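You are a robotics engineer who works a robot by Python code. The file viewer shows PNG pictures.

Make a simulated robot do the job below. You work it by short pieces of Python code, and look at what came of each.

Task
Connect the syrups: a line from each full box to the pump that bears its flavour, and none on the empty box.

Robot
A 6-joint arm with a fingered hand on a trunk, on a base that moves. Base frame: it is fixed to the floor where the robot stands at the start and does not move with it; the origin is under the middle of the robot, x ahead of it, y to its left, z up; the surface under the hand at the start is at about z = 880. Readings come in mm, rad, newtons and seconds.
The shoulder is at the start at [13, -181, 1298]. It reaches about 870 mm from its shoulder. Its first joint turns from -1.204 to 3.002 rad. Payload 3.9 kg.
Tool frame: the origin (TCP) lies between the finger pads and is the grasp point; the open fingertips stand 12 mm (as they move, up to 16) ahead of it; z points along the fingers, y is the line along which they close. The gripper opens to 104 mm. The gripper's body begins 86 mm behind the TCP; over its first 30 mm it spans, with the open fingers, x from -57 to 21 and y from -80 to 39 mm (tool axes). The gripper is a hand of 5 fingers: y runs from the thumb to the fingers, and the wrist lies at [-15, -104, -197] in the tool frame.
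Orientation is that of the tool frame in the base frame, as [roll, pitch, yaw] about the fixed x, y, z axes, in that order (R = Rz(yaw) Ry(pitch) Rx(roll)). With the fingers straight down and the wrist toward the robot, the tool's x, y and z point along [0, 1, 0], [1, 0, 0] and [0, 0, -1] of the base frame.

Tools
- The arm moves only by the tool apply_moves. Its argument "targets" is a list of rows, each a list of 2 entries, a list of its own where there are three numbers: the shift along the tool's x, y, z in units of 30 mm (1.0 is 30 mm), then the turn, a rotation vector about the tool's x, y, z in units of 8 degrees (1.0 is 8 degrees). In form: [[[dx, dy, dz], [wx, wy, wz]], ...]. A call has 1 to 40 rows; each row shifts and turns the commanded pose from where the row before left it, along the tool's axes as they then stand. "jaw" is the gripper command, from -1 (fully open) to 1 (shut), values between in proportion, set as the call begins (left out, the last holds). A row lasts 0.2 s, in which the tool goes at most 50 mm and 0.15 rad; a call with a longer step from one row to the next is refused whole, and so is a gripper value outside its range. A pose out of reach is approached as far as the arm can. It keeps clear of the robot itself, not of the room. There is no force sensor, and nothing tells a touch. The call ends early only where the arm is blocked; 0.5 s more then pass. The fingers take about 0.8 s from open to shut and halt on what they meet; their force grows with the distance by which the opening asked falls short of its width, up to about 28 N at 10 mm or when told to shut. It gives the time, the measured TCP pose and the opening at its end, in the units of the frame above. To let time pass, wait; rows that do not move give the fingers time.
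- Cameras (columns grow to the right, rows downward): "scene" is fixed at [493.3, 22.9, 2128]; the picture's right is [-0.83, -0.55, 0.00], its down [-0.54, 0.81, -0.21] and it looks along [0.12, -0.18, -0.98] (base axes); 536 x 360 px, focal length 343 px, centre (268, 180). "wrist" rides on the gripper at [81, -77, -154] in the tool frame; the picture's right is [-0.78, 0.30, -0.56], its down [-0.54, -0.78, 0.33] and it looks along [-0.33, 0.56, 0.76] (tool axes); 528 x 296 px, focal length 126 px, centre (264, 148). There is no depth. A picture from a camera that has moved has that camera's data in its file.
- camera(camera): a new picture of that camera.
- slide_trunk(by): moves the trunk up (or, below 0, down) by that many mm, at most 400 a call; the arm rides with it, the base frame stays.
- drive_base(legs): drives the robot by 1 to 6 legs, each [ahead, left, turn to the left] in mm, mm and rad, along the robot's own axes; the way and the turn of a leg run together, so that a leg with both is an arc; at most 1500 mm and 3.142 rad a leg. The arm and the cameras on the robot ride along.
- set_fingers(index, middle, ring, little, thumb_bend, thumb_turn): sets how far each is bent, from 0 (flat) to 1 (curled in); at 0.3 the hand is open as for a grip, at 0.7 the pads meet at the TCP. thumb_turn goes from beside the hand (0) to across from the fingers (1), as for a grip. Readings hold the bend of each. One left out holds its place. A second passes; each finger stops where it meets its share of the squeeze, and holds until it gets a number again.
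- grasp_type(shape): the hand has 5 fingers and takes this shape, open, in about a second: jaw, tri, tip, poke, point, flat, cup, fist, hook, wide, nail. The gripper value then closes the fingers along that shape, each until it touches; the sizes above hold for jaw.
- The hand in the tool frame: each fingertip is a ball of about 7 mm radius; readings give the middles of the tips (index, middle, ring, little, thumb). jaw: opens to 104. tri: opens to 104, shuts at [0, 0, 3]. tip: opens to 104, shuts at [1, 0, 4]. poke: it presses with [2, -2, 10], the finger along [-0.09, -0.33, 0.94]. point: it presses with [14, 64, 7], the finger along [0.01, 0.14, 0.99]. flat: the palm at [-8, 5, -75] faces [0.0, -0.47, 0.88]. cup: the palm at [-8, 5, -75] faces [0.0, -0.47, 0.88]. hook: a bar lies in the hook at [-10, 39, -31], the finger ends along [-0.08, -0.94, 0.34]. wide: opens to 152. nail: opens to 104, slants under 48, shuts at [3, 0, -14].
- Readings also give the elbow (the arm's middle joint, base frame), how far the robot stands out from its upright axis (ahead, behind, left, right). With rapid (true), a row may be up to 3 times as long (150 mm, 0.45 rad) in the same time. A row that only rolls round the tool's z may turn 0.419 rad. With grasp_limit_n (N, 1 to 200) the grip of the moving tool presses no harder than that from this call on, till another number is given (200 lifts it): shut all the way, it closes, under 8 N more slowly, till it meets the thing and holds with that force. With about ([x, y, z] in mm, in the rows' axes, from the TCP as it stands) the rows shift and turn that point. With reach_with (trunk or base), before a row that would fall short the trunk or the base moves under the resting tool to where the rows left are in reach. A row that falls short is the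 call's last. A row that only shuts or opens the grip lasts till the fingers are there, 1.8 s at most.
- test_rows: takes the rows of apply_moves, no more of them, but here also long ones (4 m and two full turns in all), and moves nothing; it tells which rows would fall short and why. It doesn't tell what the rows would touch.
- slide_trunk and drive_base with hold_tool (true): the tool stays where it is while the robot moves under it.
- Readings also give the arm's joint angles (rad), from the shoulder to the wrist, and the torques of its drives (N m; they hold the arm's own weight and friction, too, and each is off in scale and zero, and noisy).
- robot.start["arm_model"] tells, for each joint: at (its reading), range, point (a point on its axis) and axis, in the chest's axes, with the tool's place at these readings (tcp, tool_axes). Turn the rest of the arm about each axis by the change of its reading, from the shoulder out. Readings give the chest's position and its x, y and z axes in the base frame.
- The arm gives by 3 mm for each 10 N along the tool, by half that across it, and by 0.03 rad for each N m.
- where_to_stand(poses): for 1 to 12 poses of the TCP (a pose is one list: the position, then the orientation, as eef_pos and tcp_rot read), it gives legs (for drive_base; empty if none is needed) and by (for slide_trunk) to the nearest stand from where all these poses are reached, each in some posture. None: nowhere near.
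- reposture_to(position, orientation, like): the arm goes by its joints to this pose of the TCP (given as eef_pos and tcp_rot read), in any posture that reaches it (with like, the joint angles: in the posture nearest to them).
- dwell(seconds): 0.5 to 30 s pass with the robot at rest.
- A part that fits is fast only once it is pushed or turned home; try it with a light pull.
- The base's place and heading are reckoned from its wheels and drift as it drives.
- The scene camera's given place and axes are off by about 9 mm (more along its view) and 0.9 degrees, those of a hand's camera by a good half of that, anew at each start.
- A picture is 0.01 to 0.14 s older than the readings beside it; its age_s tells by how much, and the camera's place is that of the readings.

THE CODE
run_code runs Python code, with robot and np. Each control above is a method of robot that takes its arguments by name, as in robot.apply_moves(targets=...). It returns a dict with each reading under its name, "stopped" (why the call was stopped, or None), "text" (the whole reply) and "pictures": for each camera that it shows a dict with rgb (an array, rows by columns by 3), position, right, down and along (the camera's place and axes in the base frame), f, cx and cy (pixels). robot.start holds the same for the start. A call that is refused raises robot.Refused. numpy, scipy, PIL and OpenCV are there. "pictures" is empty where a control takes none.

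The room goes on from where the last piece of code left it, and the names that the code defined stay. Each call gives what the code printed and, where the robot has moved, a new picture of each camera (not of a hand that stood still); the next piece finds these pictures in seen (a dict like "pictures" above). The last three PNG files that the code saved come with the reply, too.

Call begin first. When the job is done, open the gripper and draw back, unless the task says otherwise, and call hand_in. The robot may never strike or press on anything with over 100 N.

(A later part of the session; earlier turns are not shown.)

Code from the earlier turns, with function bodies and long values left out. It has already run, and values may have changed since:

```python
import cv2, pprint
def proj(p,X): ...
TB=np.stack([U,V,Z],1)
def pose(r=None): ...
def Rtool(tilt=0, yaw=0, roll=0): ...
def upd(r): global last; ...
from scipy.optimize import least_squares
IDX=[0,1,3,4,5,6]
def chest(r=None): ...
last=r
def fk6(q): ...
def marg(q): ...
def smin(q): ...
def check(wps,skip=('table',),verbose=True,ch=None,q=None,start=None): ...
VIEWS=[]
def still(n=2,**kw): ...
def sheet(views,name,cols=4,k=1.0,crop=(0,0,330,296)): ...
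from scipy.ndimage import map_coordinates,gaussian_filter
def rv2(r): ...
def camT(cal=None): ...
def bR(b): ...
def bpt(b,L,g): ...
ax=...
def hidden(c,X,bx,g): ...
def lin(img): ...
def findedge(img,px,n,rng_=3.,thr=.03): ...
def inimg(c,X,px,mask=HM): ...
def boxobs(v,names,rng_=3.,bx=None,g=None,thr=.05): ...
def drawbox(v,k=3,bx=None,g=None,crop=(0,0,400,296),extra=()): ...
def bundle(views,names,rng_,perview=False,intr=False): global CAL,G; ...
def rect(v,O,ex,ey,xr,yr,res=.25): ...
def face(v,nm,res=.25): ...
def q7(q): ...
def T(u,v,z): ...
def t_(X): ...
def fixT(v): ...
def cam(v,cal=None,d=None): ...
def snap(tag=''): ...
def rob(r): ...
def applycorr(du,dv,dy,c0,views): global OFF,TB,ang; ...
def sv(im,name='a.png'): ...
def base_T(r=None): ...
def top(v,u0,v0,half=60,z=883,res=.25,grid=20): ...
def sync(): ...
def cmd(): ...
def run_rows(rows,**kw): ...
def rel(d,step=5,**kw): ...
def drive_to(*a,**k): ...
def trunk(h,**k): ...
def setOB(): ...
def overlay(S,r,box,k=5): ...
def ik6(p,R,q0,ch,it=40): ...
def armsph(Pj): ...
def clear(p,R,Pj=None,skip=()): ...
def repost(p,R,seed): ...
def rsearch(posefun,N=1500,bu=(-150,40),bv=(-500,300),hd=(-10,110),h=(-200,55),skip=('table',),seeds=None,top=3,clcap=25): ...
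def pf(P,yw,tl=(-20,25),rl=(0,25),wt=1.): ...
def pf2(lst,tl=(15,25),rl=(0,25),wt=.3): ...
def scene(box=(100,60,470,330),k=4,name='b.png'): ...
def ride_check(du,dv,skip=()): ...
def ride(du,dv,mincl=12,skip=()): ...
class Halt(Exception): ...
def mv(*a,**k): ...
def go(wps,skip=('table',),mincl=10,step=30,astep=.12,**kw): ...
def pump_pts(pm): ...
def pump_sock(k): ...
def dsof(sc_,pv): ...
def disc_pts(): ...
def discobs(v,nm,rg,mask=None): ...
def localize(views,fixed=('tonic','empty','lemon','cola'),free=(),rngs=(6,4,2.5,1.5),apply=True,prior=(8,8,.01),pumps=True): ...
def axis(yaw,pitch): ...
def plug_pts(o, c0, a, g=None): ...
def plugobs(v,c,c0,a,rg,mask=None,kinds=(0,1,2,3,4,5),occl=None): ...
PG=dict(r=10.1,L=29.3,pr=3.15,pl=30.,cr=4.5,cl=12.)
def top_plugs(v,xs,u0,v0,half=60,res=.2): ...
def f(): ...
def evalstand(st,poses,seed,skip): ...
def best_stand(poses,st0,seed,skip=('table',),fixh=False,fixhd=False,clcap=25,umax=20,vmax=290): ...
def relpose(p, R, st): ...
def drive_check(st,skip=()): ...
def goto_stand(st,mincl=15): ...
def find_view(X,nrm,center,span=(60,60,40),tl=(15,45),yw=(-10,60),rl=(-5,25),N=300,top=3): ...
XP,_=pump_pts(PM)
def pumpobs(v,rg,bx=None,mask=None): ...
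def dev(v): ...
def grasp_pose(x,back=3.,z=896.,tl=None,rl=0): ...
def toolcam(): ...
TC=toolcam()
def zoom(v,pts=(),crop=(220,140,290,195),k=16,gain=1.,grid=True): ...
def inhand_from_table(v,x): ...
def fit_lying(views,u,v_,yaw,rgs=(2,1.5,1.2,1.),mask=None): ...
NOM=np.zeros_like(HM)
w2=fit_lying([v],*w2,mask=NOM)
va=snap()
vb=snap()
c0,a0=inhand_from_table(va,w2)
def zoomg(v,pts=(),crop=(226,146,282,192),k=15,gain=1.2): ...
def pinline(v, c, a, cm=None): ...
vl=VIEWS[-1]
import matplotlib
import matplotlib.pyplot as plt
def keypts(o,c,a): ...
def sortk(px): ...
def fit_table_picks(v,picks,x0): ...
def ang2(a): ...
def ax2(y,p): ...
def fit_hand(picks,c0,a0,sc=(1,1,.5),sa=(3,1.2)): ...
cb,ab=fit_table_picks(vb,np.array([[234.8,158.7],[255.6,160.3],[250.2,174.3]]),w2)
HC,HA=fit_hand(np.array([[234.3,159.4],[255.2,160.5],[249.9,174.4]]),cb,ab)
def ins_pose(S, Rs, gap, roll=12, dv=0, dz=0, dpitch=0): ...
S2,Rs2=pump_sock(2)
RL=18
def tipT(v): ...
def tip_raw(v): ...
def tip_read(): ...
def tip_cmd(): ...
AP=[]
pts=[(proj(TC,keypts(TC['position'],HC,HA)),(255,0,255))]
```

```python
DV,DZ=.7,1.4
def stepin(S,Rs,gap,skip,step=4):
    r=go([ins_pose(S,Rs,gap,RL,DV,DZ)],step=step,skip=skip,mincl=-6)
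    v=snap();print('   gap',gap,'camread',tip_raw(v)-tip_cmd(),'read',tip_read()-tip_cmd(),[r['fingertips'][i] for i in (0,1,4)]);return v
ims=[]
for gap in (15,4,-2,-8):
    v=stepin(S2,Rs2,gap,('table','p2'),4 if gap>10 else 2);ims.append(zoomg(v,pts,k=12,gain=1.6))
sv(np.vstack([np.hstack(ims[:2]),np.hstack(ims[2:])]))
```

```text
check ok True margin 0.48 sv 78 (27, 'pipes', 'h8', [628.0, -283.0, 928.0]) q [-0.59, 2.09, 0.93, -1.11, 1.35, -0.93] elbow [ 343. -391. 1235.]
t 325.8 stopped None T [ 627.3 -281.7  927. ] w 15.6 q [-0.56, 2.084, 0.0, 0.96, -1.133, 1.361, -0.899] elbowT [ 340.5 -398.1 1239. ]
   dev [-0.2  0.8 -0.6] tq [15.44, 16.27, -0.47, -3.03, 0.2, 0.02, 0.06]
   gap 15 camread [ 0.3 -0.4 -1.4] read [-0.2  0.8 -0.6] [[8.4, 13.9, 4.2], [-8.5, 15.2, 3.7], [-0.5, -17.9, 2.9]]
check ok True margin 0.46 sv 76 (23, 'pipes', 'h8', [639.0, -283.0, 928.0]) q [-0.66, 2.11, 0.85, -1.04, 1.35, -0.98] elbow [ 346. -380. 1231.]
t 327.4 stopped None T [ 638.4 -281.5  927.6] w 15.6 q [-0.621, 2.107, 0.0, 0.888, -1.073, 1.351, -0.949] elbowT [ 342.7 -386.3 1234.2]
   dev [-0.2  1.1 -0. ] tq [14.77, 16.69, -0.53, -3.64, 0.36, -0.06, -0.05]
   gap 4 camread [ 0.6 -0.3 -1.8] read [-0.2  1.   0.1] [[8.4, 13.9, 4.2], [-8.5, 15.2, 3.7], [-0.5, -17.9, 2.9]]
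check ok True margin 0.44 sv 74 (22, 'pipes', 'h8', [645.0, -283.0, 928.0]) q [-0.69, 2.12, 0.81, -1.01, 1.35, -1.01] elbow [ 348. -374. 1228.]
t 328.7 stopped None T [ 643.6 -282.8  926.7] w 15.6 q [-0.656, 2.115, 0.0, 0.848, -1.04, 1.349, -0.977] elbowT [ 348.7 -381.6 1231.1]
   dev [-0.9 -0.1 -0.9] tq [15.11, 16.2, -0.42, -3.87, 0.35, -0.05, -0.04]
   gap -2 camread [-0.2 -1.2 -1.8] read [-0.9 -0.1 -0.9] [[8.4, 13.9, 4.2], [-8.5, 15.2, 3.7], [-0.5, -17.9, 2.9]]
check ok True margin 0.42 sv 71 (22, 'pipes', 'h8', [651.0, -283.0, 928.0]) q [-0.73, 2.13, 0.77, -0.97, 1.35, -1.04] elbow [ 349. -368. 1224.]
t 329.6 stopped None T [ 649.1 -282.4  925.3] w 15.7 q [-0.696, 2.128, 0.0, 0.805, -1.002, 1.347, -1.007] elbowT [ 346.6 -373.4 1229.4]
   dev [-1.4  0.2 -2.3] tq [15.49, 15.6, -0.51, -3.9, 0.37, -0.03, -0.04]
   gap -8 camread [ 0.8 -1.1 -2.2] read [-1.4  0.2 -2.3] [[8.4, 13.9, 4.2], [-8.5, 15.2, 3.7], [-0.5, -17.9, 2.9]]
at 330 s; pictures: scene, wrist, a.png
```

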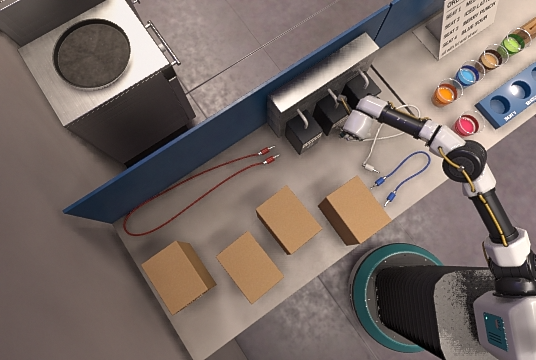

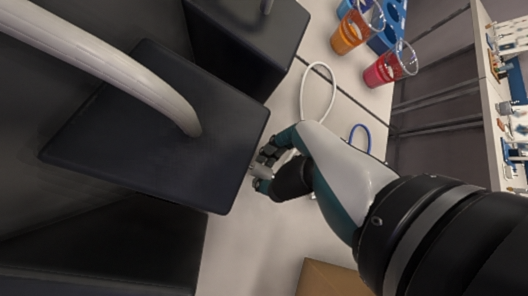

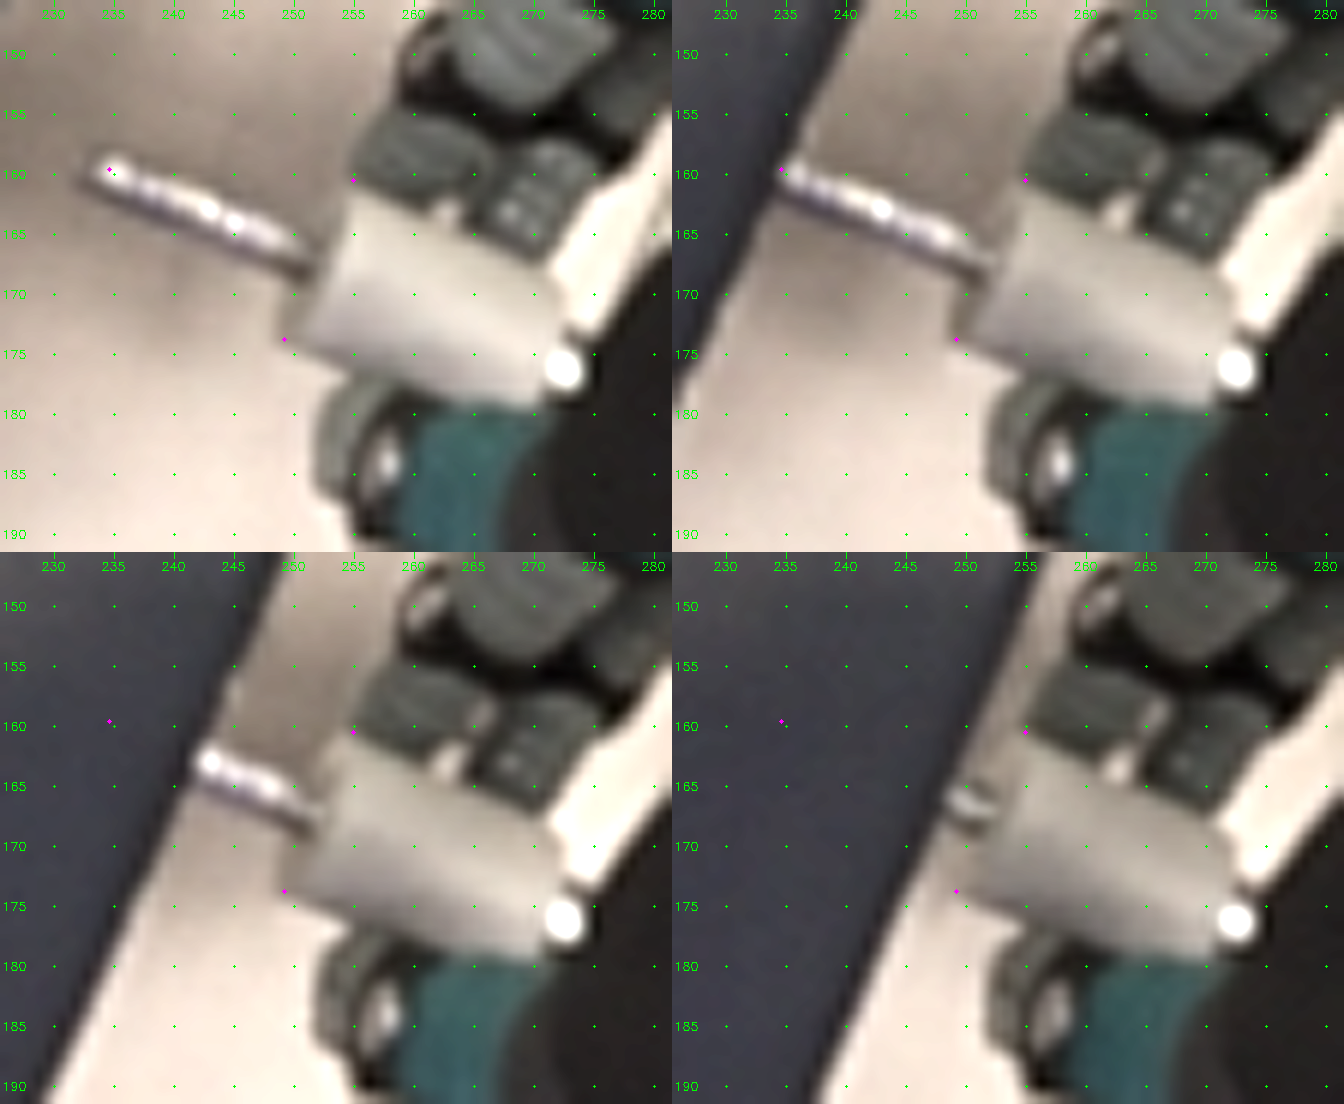

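```python
ims=[]
for gap in (-15,-21,-26,-29):
    v=stepin(S2,Rs2,gap,('table','p2'),2);ims.append(zoomg(v,pts,crop=(240,140,296,186),k=12,gain=1.6))
sv(np.vstack([np.hstack(ims[:2]),np.hstack(ims[2:])]))
```

```text
check ok True margin 0.37 sv 67 (19, 'p2', 'h3', [658.0, -283.0, 928.0]) q [-0.78, 2.15, 0.71, -0.92, 1.35, -1.07] elbow [ 351. -360. 1219.]
t 330.9 stopped None T [ 654.7 -283.4  925.7] w 17.6 q [-0.737, 2.14, 0.0, 0.756, -0.962, 1.351, -1.04] elbowT [ 349.8 -367.2 1223.1]
   dev [-2.9 -0.7 -1.9] tq [16.75, 15.32, -0.51, -4.6, -0.03, -0.7, 0.19]
   gap -15 camread [-1.7 -0.9 -3.1] read [-2.9 -0.8 -2. ] [[8.4, 13.9, 4.2], [-8.5, 15.2, 3.7], [-0.3, -17.7, 3.7]]
check ok True margin 0.32 sv 62 (13, 'p2', 'h3', [664.0, -283.0, 928.0]) q [-0.83, 2.16, 0.65, -0.87, 1.36, -1.11] elbow [ 352. -353. 1213.]
t 332.3 stopped None T [ 660.3 -283.   925.8] w 15.4 q [-0.778, 2.15, 0.0, 0.707, -0.92, 1.354, -1.073] elbowT [ 347.8 -358.9 1221.7]
   dev [-3.2 -0.3 -1.8] tq [15.99, 14.17, -0.4, -5.15, -0.01, -0.8, 0.17]
   gap -21 camread [-1.7 -1.3 -0. ] read [-3.2 -0.3 -1.9] [[9.2, 13.3, 4.0], [-8.5, 15.1, 2.9], [0.0, -16.6, 2.9]]
check ok True margin 0.28 sv 58 (8, 'p2', 'h3', [669.0, -283.0, 928.0]) q [-0.87, 2.17, 0.6, -0.84, 1.36, -1.14] elbow [ 354. -348. 1208.]
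t 333.4 stopped None T [ 665.8 -283.1  925.6] w 15.6 q [-0.817, 2.161, 0.0, 0.663, -0.883, 1.361, -1.1] elbowT [ 354.  -354.8 1216.9]
   dev [-2.8 -0.4 -2. ] tq [17.33, 14.28, -0.28, -5.65, -0.19, -1.25, 0.31]
   gap -26 camread [-1.  -1.3 -2.8] read [-2.8 -0.4 -2.1] [[8.1, 13.0, 3.5], [-8.5, 15.1, 2.9], [-0.2, -17.0, 2.4]]
check ok True margin 0.26 sv 56 (5, 'p2', 'h3', [672.0, -283.0, 928.0]) q [-0.89, 2.17, 0.57, -0.81, 1.37, -1.15] elbow [ 355. -345. 1203.]
t 334.5 stopped None T [ 669.  -283.   926.8] w 17.6 q [-0.838, 2.164, 0.0, 0.637, -0.864, 1.363, -1.115] elbowT [ 354.8 -353.  1210.6]
   dev [-2.5 -0.2 -0.8] tq [17.23, 13.69, -0.41, -5.47, -0.06, -0.99, 0.27]
   gap -29 camread [-2.6 -0.7 -1.4] read [-2.5 -0.2 -0.9] [[8.0, 14.2, 3.8], [-8.5, 15.1, 2.9], [-0.2, -17.1, 2.4]]
at 334 s; pictures: scene, wrist, a.png
```

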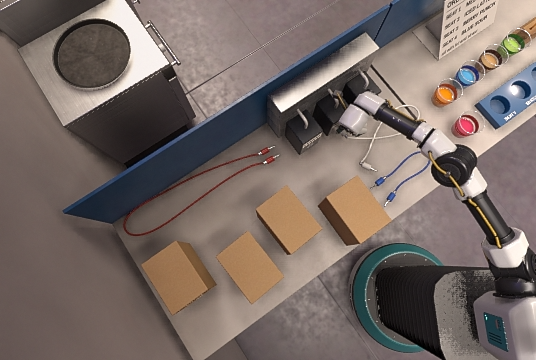

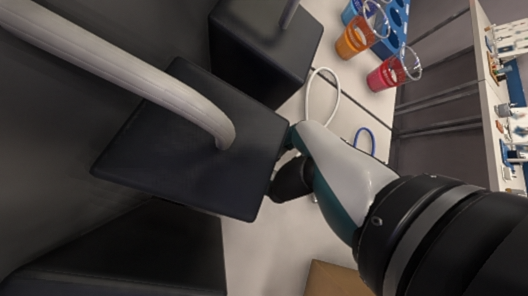

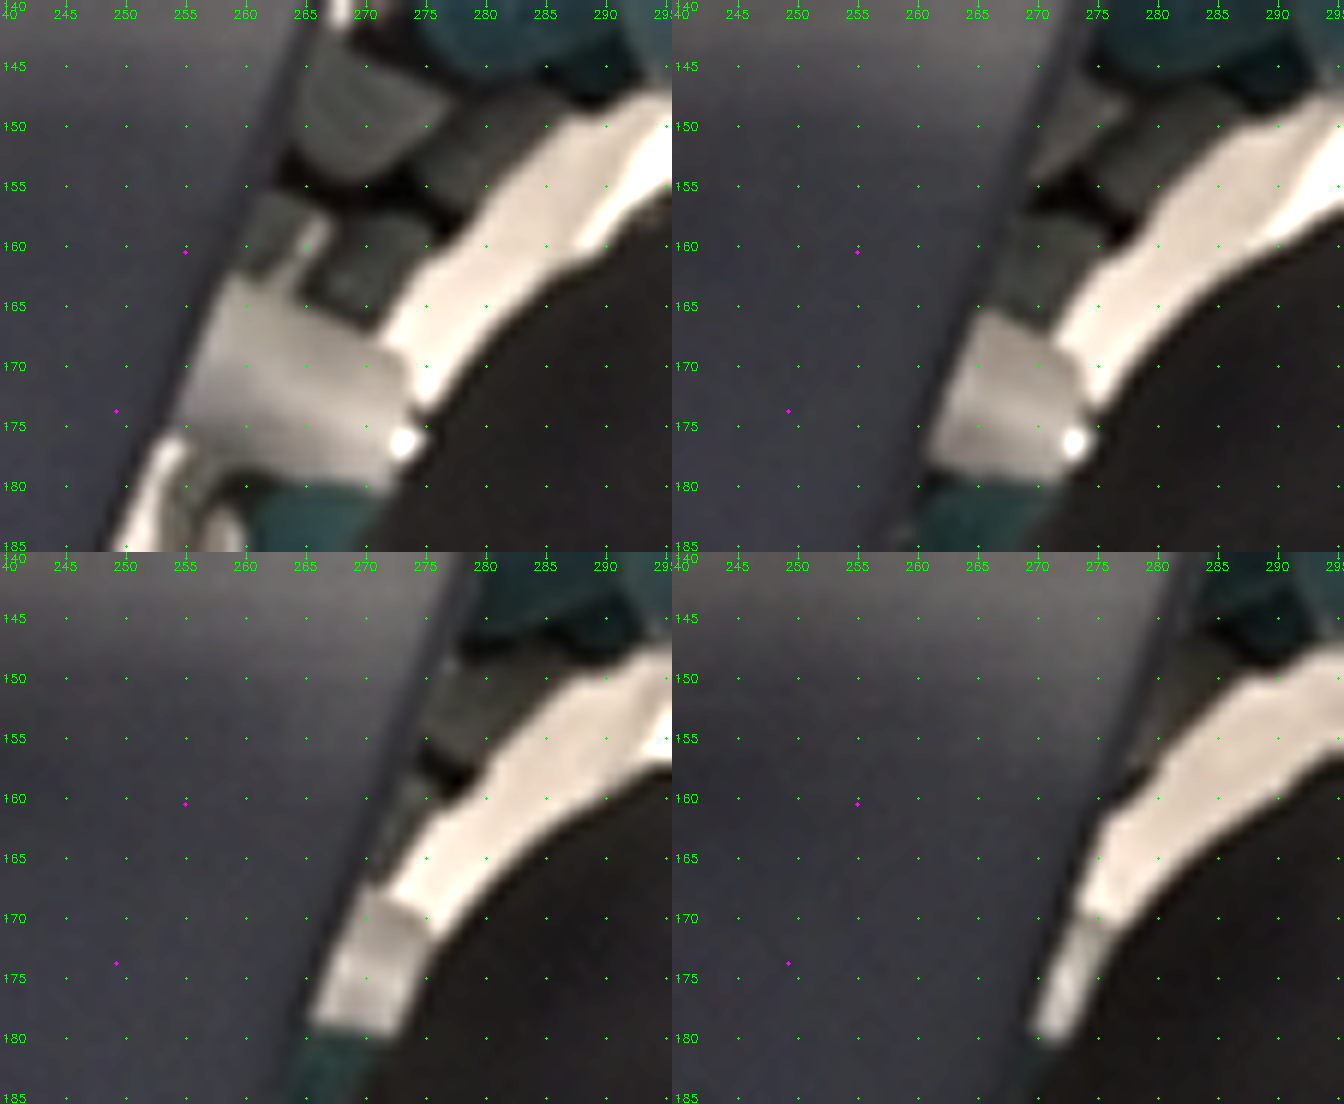

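```python
r=go([ins_pose(S2,Rs2,-27,RL,DV,DZ)],step=2,skip=('table','p2'),mincl=-6)
r=still(3,jaw=.35)
p,R=cmd()
r=go([(p+TB@[-6,-10,35],R),(T(610,-275,975),Rtool(20,0,15))],step=8,skip=('table','p2'),mincl=0)
r=go([(T(570,-260,980),Rtool(32,-3,18))],step=12)
v=snap();localize([v],rngs=(2.5,1.5,1.))
def side(v,S,Rs,res=.15):
    # view rectified on the horizontal plane through the socket axis
    im=rect(v,S,-Rs[:,1],-Rs[:,0],(-40,40),(-20,80),res).copy()
    for g_ in range(0,80,10):
        y=int((g_+20)/res);cv2.line(im,(0,y),(im.shape[1]//2-90,y),(0,255,0));cv2.putText(im,str(g_),(2,y-2),0,.4,(0,255,0))
    return im
def depthfit(v,S,Rs,g0):
    c=cam(v);g=g0
    for rg in (2.5,1.5,1.):
        i,e,n=plugobs(v,c,S-Rs[:,0]*(g+PG['L']/2),Rs[:,0],rg,NOM,kinds=(3,4));K=plug_pts(c['position'],S-Rs[:,0]*(g+PG['L']/2),Rs[:,0])[2]
        m=K[i]==4
        f=lambda x:rob(((proj(c,plug_pts(c['position'],S-Rs[:,0]*(x[0]+PG['L']/2),Rs[:,0])[0][i[m]])-e[m])*n[m]).sum(1)/.4)
        g=least_squares(f,[g]).x[0]
    print('gap barrel-face from rear edge %.1f'%g,m.sum());return g
g=depthfit(v,S2,Rs2,8)
X=plug_pts(cam(v)['position'],S2-Rs2[:,0]*(g+PG['L']/2),Rs2[:,0])[0];px=proj(cam(v),S2).astype(int)
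sv(side(v,S2,Rs2));sv(zoomg(v,[(proj(cam(v),X),(255,0,255))],crop=(px[0]-25,px[1]-25,px[0]+45,px[1]+30),k=14),'b.png')
```

```text
check ok True margin 0.29 sv 58 (7, 'p2', 'h3', [670.0, -283.0, 928.0]) q [-0.87, 2.17, 0.6, -0.84, 1.36, -1.14] elbow [ 355. -348. 1207.]
t 335.4 stopped None T [ 668.9 -282.7  926.2] w 15.6 q [-0.824, 2.162, 0.0, 0.651, -0.878, 1.356, -1.107] elbowT [ 350.8 -350.7 1214.3]
   dev [-0.6  0.  -1.4] tq [16.12, 11.36, -0.58, -4.2, -0.28, 0.29, 0.16]
t 337.2 stopped None T [ 668.1 -283.6  926.3] w 33.9 q [-0.822, 2.162, 0.0, 0.654, -0.88, 1.358, -1.103] elbowT [ 350.7 -354.2 1213.3]
check ok True margin 0.37 sv 62 (16, 'p2', 'h3', [667.0, -288.0, 945.0]) q [-0.26, 2.05, 1.26, -1.51, 1.41, -0.61] elbow [ 326. -433. 1259.]
t 340.2 stopped None T [ 607.  -275.3  975.1] w 33.9 q [-0.246, 2.044, 0.0, 1.279, -1.517, 1.421, -0.588] elbowT [ 323.  -438.8 1263.3]
   dev [-3.  -0.3  0.1] tq [12.8, 18.3, -0.59, -2.5, 0.09, 0.04, -0.03]
check ok True margin 0.52 sv 64 (37, 'lemon', 'h6', [570.0, -260.0, 980.0]) q [-0.1, 1.98, 1.57, -1.74, 1.49, -0.17] elbow [ 317. -460. 1252.]
t 341.6 stopped None T [ 568.  -261.1  977.3] w 33.9 q [-0.086, 1.977, 0.0, 1.592, -1.749, 1.501, -0.157] elbowT [ 313.3 -464.5 1252.1]
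   dev [-2.  -1.1 -2.7] tq [11.24, 18.17, -0.39, -1.95, 0.04, 0.12, -0.08]
loc n 141 med 0.09 corr [-0.6 -0.4] yaw -0.00 {}
gap barrel-face from rear edge 5.5 3
at 342 s; pictures: scene, wrist, a.png, b.png
```

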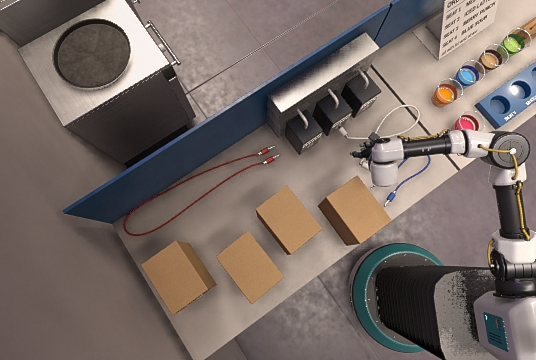

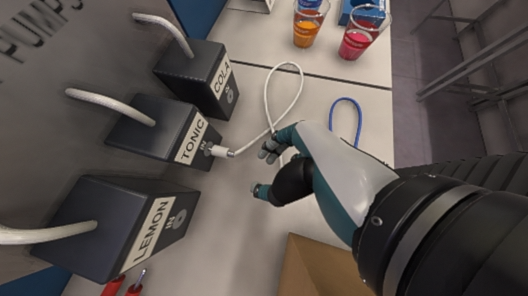

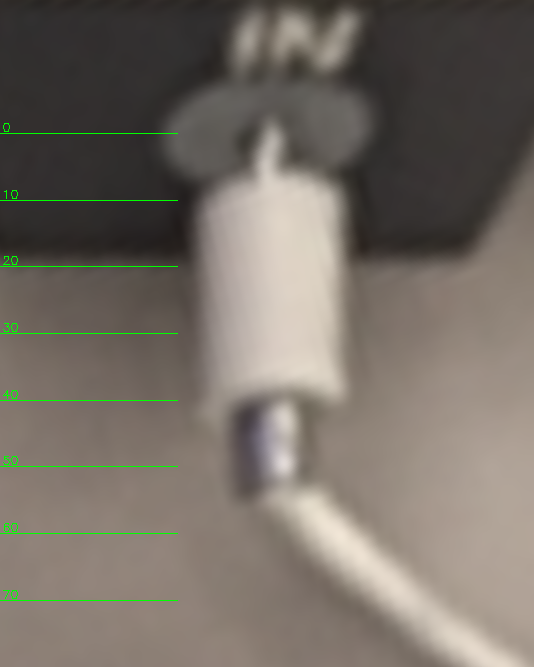

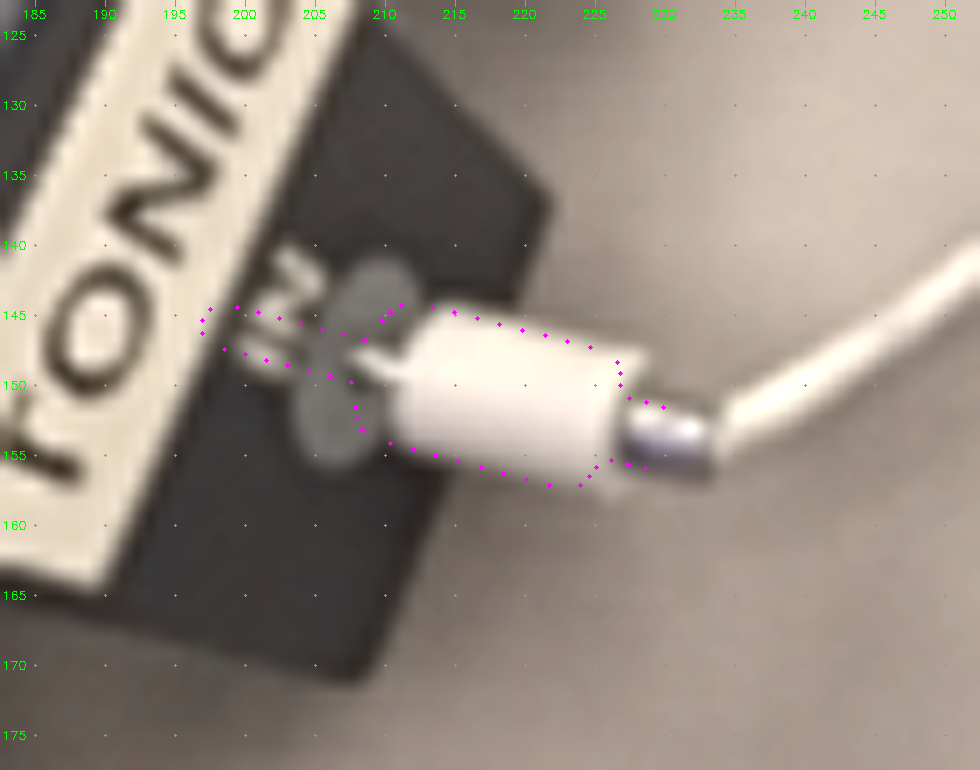

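```python
def barrel_pose(S,Rs,gap,tl=20,rl=18,back=3.,zt=0.,dv=0,dz=0):
    # tool pose for a barrel whose front is 'gap' before the face
    R=Rs@TB.T@Rtool(tl,0,rl);C=S-Rs[:,0]*(gap+PG['L']/2+back)+Rs[:,1]*dv+Rs[:,2]*dz
    return T(*(C-R@[0,0,zt])),TB@R
kw=dict(tl=20,rl=18,back=3,zt=1.,dv=.5,dz=1.2)
p,R=barrel_pose(S2,Rs2,10.5,**kw)
r=go([(p-R[:,2]*45+TB@[-15,0,0],R),(p-R[:,2]*30,R),(p,R)],step=8,skip=('table','p2'),mincl=0)
va=snap()
r=still(3,jaw=.86);print(r['fingertips'],r['joint torques'])
ims=[zoomg(va,k=12,gain=1.5),zoomg(snap(),k=12,gain=1.5)]
for g in (6,2,-1,-3):
    r=go([barrel_pose(S2,Rs2,g,**kw)],step=1.5,skip=('table','p2'),mincl=-6);v=snap()
    print('   gap',g,v['pT']-t_(cmd()[0]),[r['fingertips'][i] for i in (0,1,4)]);ims.append(zoomg(v,k=12,gain=1.5))
sv(cv2.resize(np.vstack([np.hstack(ims[:3]),np.hstack(ims[3:])]),None,fx=.8,fy=.8,interpolation=cv2.INTER_AREA))
```

```text
check ok True margin 0.48 sv 63 (35, 'p2', 'h3', [659.0, -282.0, 926.0]) q [-0.56, 2.08, 1.0, -1.28, 1.18, -0.76] elbow [ 340. -396. 1237.]
t 345.4 stopped None T [ 657.5 -281.8  925.7] w 33.9 q [-0.525, 2.073, 0.0, 1.035, -1.311, 1.196, -0.733] elbowT [ 340.  -399.4 1238.2]
   dev [-1.8  0.  -0.5] tq [15.15, 16.63, -0.48, -3.01, 0.0, -0.01, 0.03]
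t 347.0 stopped None T [ 656.9 -280.8  923.9] w 16.6 q [-0.527, 2.073, 0.0, 1.038, -1.311, 1.194, -0.73] elbowT [ 340.  -399.4 1238.2]
[[7.2, 14.9, 3.8], [-8.7, 14.5, 2.7], [-24.7, -5.6, -63.1], [-36.8, -7.5, -69.1], [-0.1, -14.4, 2.2]] [14.93, 17.41, -0.51, -3.66, -0.38, 0.29, 0.07]
check ok True margin 0.48 sv 78 (31, 'p2', 'h3', [664.0, -282.0, 926.0]) q [-0.57, 2.08, 0.99, -1.27, 1.18, -0.77] elbow [ 343. -394. 1236.]
t 347.9 stopped None T [ 658.9 -282.   924.1] w 16.1 q [-0.546, 2.079, 0.0, 1.018, -1.29, 1.19, -0.747] elbowT [ 340.5 -400.4 1238.4]
   dev [-4.8 -0.2 -2.1] tq [15.21, 17.46, -0.38, -5.69, -1.49, -0.54, 0.29]
   gap 6 [-3.3 -0.7 -2.2] [[7.1, 15.1, 2.3], [-10.1, 14.3, 2.7], [-2.1, -13.2, 1.6]]
check ok True margin 0.47 sv 77 (27, 'p2', 'h3', [668.0, -282.0, 926.0]) q [-0.6, 2.1, 0.95, -1.23, 1.17, -0.8] elbow [ 342. -388. 1234.]
t 348.7 stopped None T [ 661.3 -281.9  924.2] w 16.2 q [-0.572, 2.087, 0.0, 0.991, -1.258, 1.185, -0.768] elbowT [ 339.4 -397.4 1237.3]
   dev [-6.5 -0.1 -2. ] tq [16.23, 17.68, -0.42, -7.19, -2.04, -1.6, 0.45]
   gap 2 [-6.3 -0.6 -3.6] [[7.1, 15.1, 2.3], [-10.0, 12.4, 2.5], [-3.2, -13.5, 2.0]]
check ok True margin 0.46 sv 76 (24, 'p2', 'h3', [671.0, -282.0, 926.0]) q [-0.64, 2.11, 0.91, -1.19, 1.16, -0.82] elbow [ 342. -382. 1234.]
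t 349.3 stopped None T [ 662.3 -281.2  923.7] w 16.2 q [-0.586, 2.093, 0.0, 0.977, -1.243, 1.182, -0.777] elbowT [ 340.  -391.7 1238. ]
   dev [-8.4  0.6 -2.5] tq [17.02, 17.96, -0.39, -7.99, -2.33, -2.13, 0.57]
   gap -1 [-7.5 -0.3 -2.4] [[7.1, 15.1, 2.3], [-10.0, 12.4, 2.5], [-3.8, -13.9, 1.6]]
check ok True margin 0.46 sv 75 (22, 'p2', 'h3', [673.0, -282.0, 926.0]) q [-0.66, 2.11, 0.9, -1.17, 1.15, -0.83] elbow [ 342. -380. 1233.]
t 350.2 stopped None T [ 663.6 -281.1  923.6] w 16.2 q [-0.599, 2.098, 0.0, 0.963, -1.229, 1.18, -0.789] elbowT [ 340.9 -389.8 1237.5]
   dev [-9.1  0.8 -2.6] tq [17.3, 18.16, -0.44, -8.59, -2.54, -2.27, 0.64]
   gap -3 [-7.2  0.8 -3.4] [[7.3, 15.0, 2.2], [-10.0, 12.4, 2.5], [-5.0, -13.2, 1.0]]
at 350 s; pictures: scene, wrist, a.png
```

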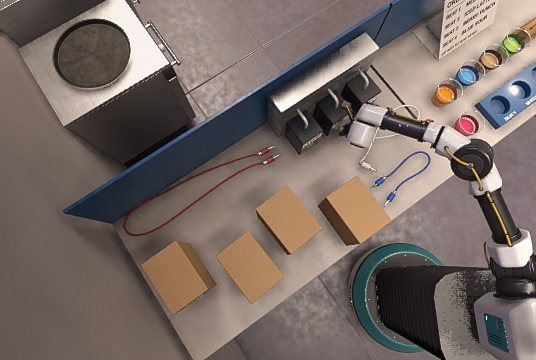

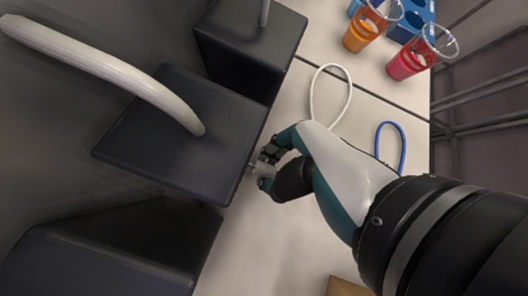

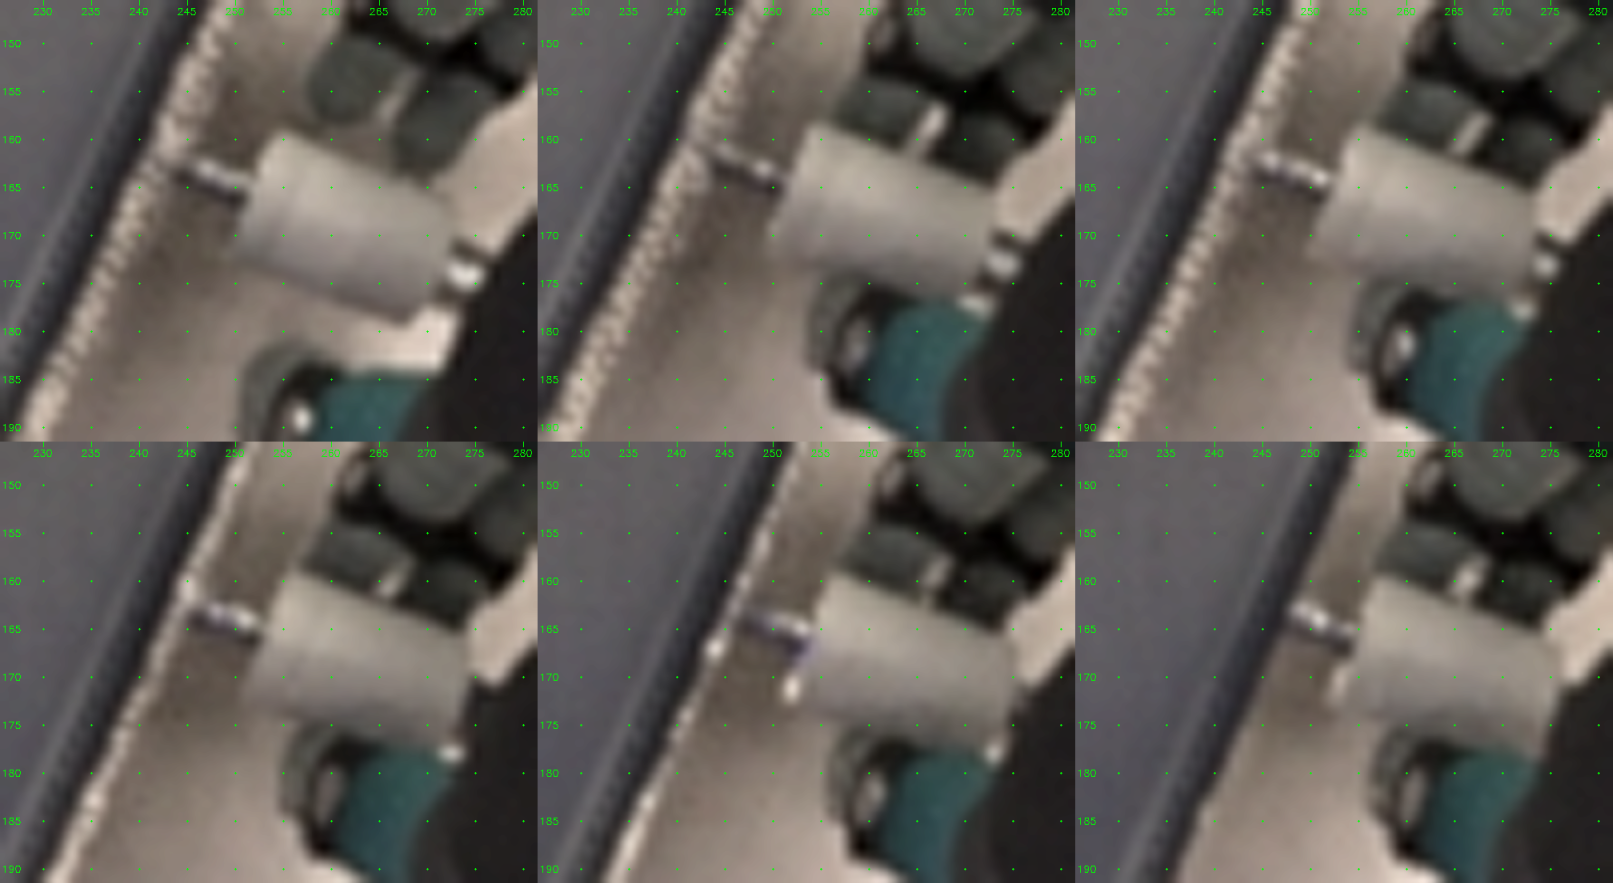

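```python
def wforce(r,tq0):
    # force on the tool (table axes) from the last four joints' torque change
    c,Cm=chest(r);a,b,P,A=fk6(np.array(r['joint angles'])[IDX]);J=np.cross(A,a-P)@Cm.T@TB/1000
    dt=(np.array(r['joint torques'])-tq0)[IDX];W=1/np.array([1.2,1.2,.5,.15,.15,.1])
    return -np.linalg.lstsq(J*W[:,None],dt*W,rcond=None)[0]
tq0=np.array([15.15, 16.63, -0.48, -3.01, 0.0, -0.01, 0.03])
print('F',wforce(last,tq0))
ims=[]
for g in (7,11,14,17):
    r=go([barrel_pose(S2,Rs2,g,**kw)],step=2,skip=('table','p2'),mincl=-6);v=snap()
    print('   gap',g,v['pT']-t_(cmd()[0]),'F',wforce(r,tq0),[r['fingertips'][i] for i in (0,1,4)]);ims.append(zoomg(v,k=12,gain=1.5))
sv(np.vstack([np.hstack(ims[:2]),np.hstack(ims[2:])]))
```

```text
F [-16.8   4.6  -1.1]
check ok True margin 0.47 sv 77 (32, 'p2', 'h3', [663.0, -282.0, 926.0]) q [-0.6, 2.09, 0.96, -1.24, 1.17, -0.78] elbow [ 339. -389. 1237.]
t 351.7 stopped None T [ 662.  -281.7  924.1] w 15.9 q [-0.546, 2.08, 0.0, 1.018, -1.29, 1.187, -0.744] elbowT [ 337.5 -400.9 1238.2]
   dev [-0.7  0.1 -2.1] tq [16.0, 16.36, -0.43, -3.88, -0.63, 0.62, 0.08]
   gap 7 [-0.2 -0.1 -3.9] F [ 1.1  3.7 -2.7] [[7.3, 15.0, 2.2], [-9.1, 13.9, 3.8], [-2.7, -13.6, 2.2]]
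check ok True margin 0.49 sv 78 (36, 'p2', 'h3', [659.0, -282.0, 926.0]) q [-0.54, 2.07, 1.02, -1.3, 1.19, -0.74] elbow [ 342. -399. 1237.]
t 352.7 stopped None T [ 662.2 -281.6  924. ] w 16.1 q [-0.522, 2.072, 0.0, 1.04, -1.318, 1.192, -0.726] elbowT [ 341.2 -404.1 1241. ]
   dev [ 3.5  0.2 -2.2] tq [15.32, 16.48, -0.48, -2.43, 0.14, 1.55, -0.15]
   gap 11 [ 2.4  0.8 -2.3] F [ 7.5  3.2 -4.1] [[8.9, 14.7, 2.7], [-9.1, 13.9, 3.8], [-1.7, -13.6, 1.9]]
check ok True margin 0.50 sv 78 (39, 'p2', 'h3', [656.0, -282.0, 926.0]) q [-0.52, 2.07, 1.04, -1.32, 1.2, -0.73] elbow [ 341. -402. 1237.]
t 353.6 stopped None T [ 659.8 -281.1  923.7] w 16.0 q [-0.506, 2.065, 0.0, 1.058, -1.335, 1.197, -0.712] elbowT [ 341.8 -406.8 1241.6]
   dev [ 4.   0.7 -2.5] tq [14.54, 16.19, -0.4, -1.31, 0.61, 2.25, -0.35]
   gap 14 [ 3.6  0.3 -3.6] F [11.8  3.3 -4.2] [[10.4, 14.8, 2.7], [-8.8, 12.6, 2.6], [-1.4, -14.2, 2.5]]
check ok True margin 0.51 sv 78 (42, 'p2', 'h3', [653.0, -282.0, 926.0]) q [-0.5, 2.06, 1.06, -1.35, 1.21, -0.71] elbow [ 342. -407. 1238.]
t 354.5 stopped None T [ 656.1 -280.1  922.2] w 15.8 q [-0.489, 2.059, 0.0, 1.079, -1.356, 1.203, -0.696] elbowT [ 337.6 -410.5 1240.2]
   dev [ 3.4  1.6 -4. ] tq [14.25, 16.06, -0.52, -1.47, 0.53, 2.5, -0.2]
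   gap 17 [ 4.8 -0.4 -4.6] F [12.4  4.5 -4.9] [[8.7, 15.1, 4.3], [-8.8, 12.6, 2.6], [1.8, -12.6, 1.4]]
at 355 s; pictures: scene, wrist, a.png
```

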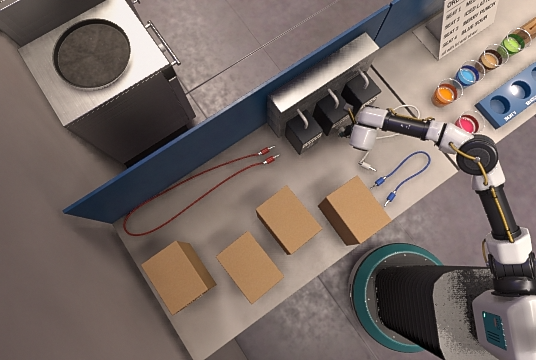

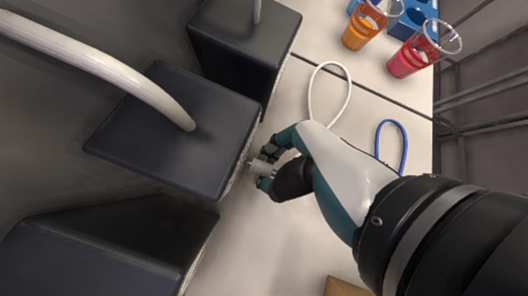

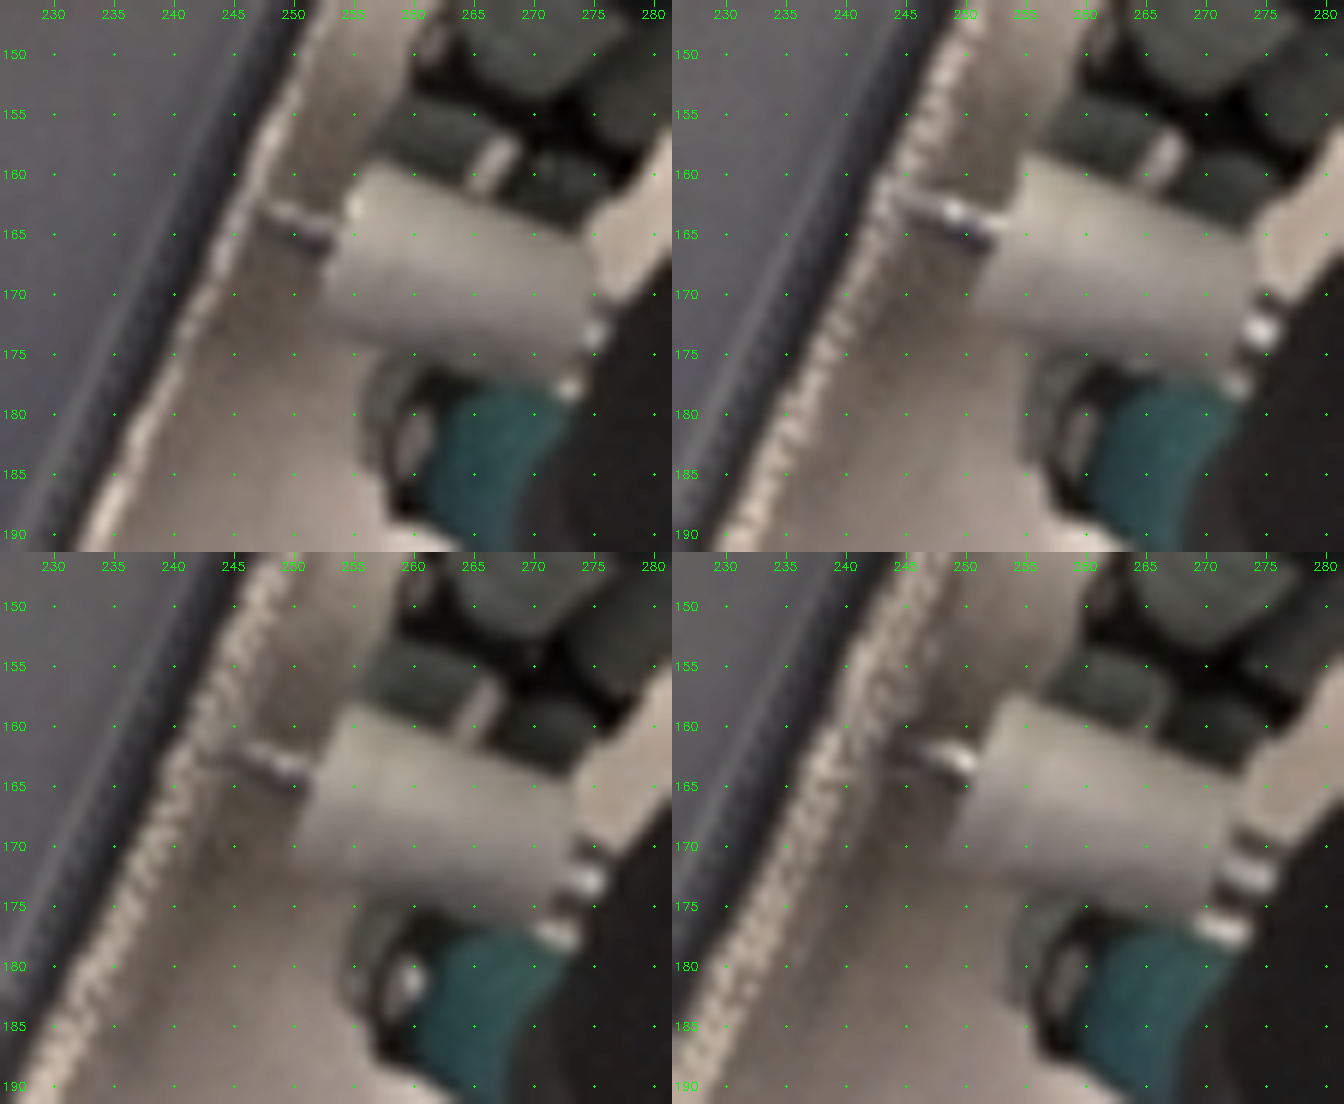

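```python
vprev_=VIEWS[[i for i,x in enumerate(VIEWS) if abs(x['pT'][0]-569)<3 and abs(x['pT'][1]+261)<3][-1]]
r=go([barrel_pose(S2,Rs2,11,**kw)],step=2,skip=('table','p2'),mincl=-6)
r=still(3,jaw=.35)
p,R=cmd()
r=go([(p-R[:,2]*35,R),(T(610,-275,975),Rtool(22,0,15)),(T(570,-260,980),Rtool(32,-3,18))],step=10,skip=('table','p2'),mincl=0)
v=snap();localize([v],rngs=(2.5,1.5,1.))
def depthfit(v,S,Rs,g0):
    c=cam(v);x=np.array([g0,0,0.])
    def model(x):
        a=Rs@axis(np.radians(x[1]),np.radians(x[2]));return S-a*(x[0]+PG['L']/2),a
    for rg in (2.5,1.5,1.):
        i,e,n=plugobs(v,c,*model(x),rg,NOM,kinds=(0,3))
        f=lambda x:np.r_[rob(((proj(c,plug_pts(c['position'],*model(x))[0][i])-e)*n).sum(1)/.4),x[1]/3,x[2]/1]
        x=least_squares(f,x).x
    print('gap %.1f yaw %.1f pitch %.1f'%tuple(x),len(i));return x
depthfit(vprev_,S2,Rs2,10);depthfit(v,S2,Rs2,10)
sv(np.hstack([side(vprev_,S2,Rs2),side(v,S2,Rs2)]))
```

```text
check ok True margin 0.50 sv 78 (36, 'p2', 'h3', [659.0, -282.0, 926.0]) q [-0.52, 2.07, 1.03, -1.31, 1.2, -0.73] elbow [ 344. -402. 1237.]
t 355.5 stopped None T [ 656.  -280.5  922.7] w 15.9 q [-0.517, 2.068, 0.0, 1.049, -1.323, 1.196, -0.723] elbowT [ 338.4 -402.3 1240.7]
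   dev [-2.7  1.3 -3.5] tq [15.36, 18.32, -0.43, -4.59, -0.81, 0.86, 0.06]
t 357.1 stopped None T [ 656.8 -281.7  925. ] w 35.6 q [-0.52, 2.07, 0.0, 1.042, -1.318, 1.197, -0.73] elbowT [ 336.3 -401.1 1241.1]
check ok True margin 0.51 sv 64 (37, 'lemon', 'h6', [570.0, -260.0, 980.0]) q [-0.1, 1.98, 1.57, -1.74, 1.49, -0.17] elbow [ 317. -461. 1252.]
t 360.5 stopped None T [ 567.9 -260.5  978.9] w 35.6 q [-0.086, 1.981, 0.0, 1.595, -1.752, 1.497, -0.145] elbowT [ 315.3 -460.2 1253.1]
   dev [-2.1 -0.5 -1.1] tq [12.33, 17.96, -0.46, -1.75, -0.15, 0.23, 0.01]
loc n 138 med 0.10 corr [-0.8  1.2] yaw -0.12 {}
gap 11.6 yaw 1.7 pitch 0.0 22
gap 10.9 yaw 2.2 pitch -0.0 22
at 361 s; pictures: scene, wrist, a.png
```

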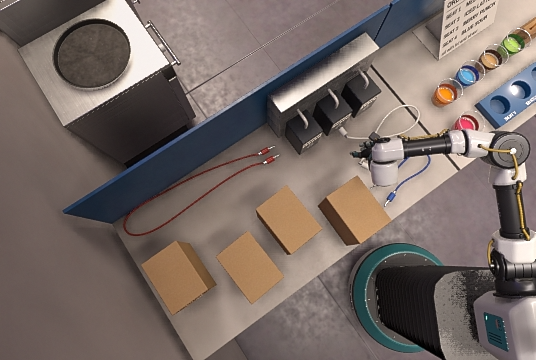

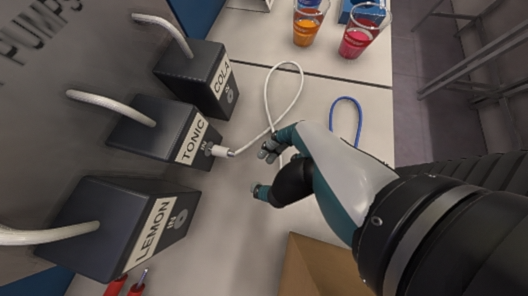

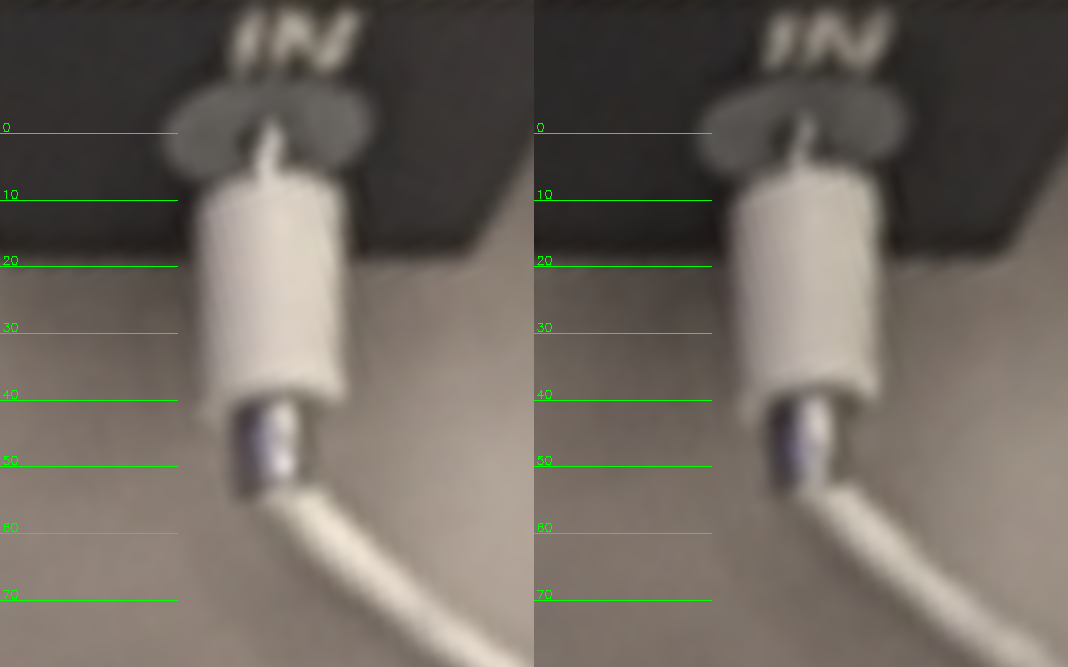

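```python
upd(robot.grasp_type(shape='tip'));r=still(3,jaw=.6);print(r['fingertips'][0],r['fingertips'][4])
kp=dict(tl=33,rl=22,back=28,zt=1.,dv=-.5,dz=1.8)
p,R=barrel_pose(S2,Rs2,11,**kp)
r=go([(p-R[:,2]*30,R),(p,R)],step=8,skip=('table','p2'),mincl=0)
r=still(3,jaw=.8);print(r['fingertips'][0],r['fingertips'][4]);tq0=np.array(r['joint torques'])
v=snap();localize([v],rngs=(2,1.),apply=False,prior=(1.5,1.5,.002));print(dev(v))
cr=(205,130,285,195);ims=[zoomg(v,crop=cr,k=10,gain=1.4)]
for g in (7,3,0):
    r=go([barrel_pose(S2,Rs2,g,**kp)],step=1.5,skip=('table','p2'),mincl=-6);v=snap()
    print('   gap',g,v['pT']-t_(cmd()[0]),'F',wforce(r,tq0),[r['fingertips'][i] for i in (0,4)]);ims.append(zoomg(v,crop=cr,k=10,gain=1.4))
sv(np.vstack([np.hstack(ims[:2]),np.hstack(ims[2:])]))
```

```text
t 361.4 stopped None T [ 566.8 -259.4  979. ] w 90.6 q [-0.086, 1.981, 0.0, 1.595, -1.752, 1.499, -0.145] elbowT [ 314.1 -458.5 1253.1]
t 363.7 stopped None T [ 566.8 -259.4  979. ] w 18.7 q [-0.086, 1.981, 0.0, 1.595, -1.752, 1.499, -0.145] elbowT [ 314.1 -458.5 1253.1]
[0.0, 16.8, 4.2] [0.0, -18.8, 2.8]
check ok False margin 0.45 sv 7 (26, 'lemon', 'w1', [634.0, -283.0, 927.0]) q [-0.22, 1.88, 1.36, -1.78, 1.25, -0.32] elbow [ 328. -462. 1215.]
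Traceback (most recent call last):
  File "code97", line 5, in <module>
    r=go([(p-R[:,2]*30,R),(p,R)],step=8,skip=('table','p2'),mincl=0)
  File "code69", line 10, in go
    if not ok or cl[0]<mincl or sm<12: raise Halt('own check')
                                       ^^^^^^^^^^^^^^^^^^^^^^^
Halt: own check
at 364 s; pictures: scene, wrist
```

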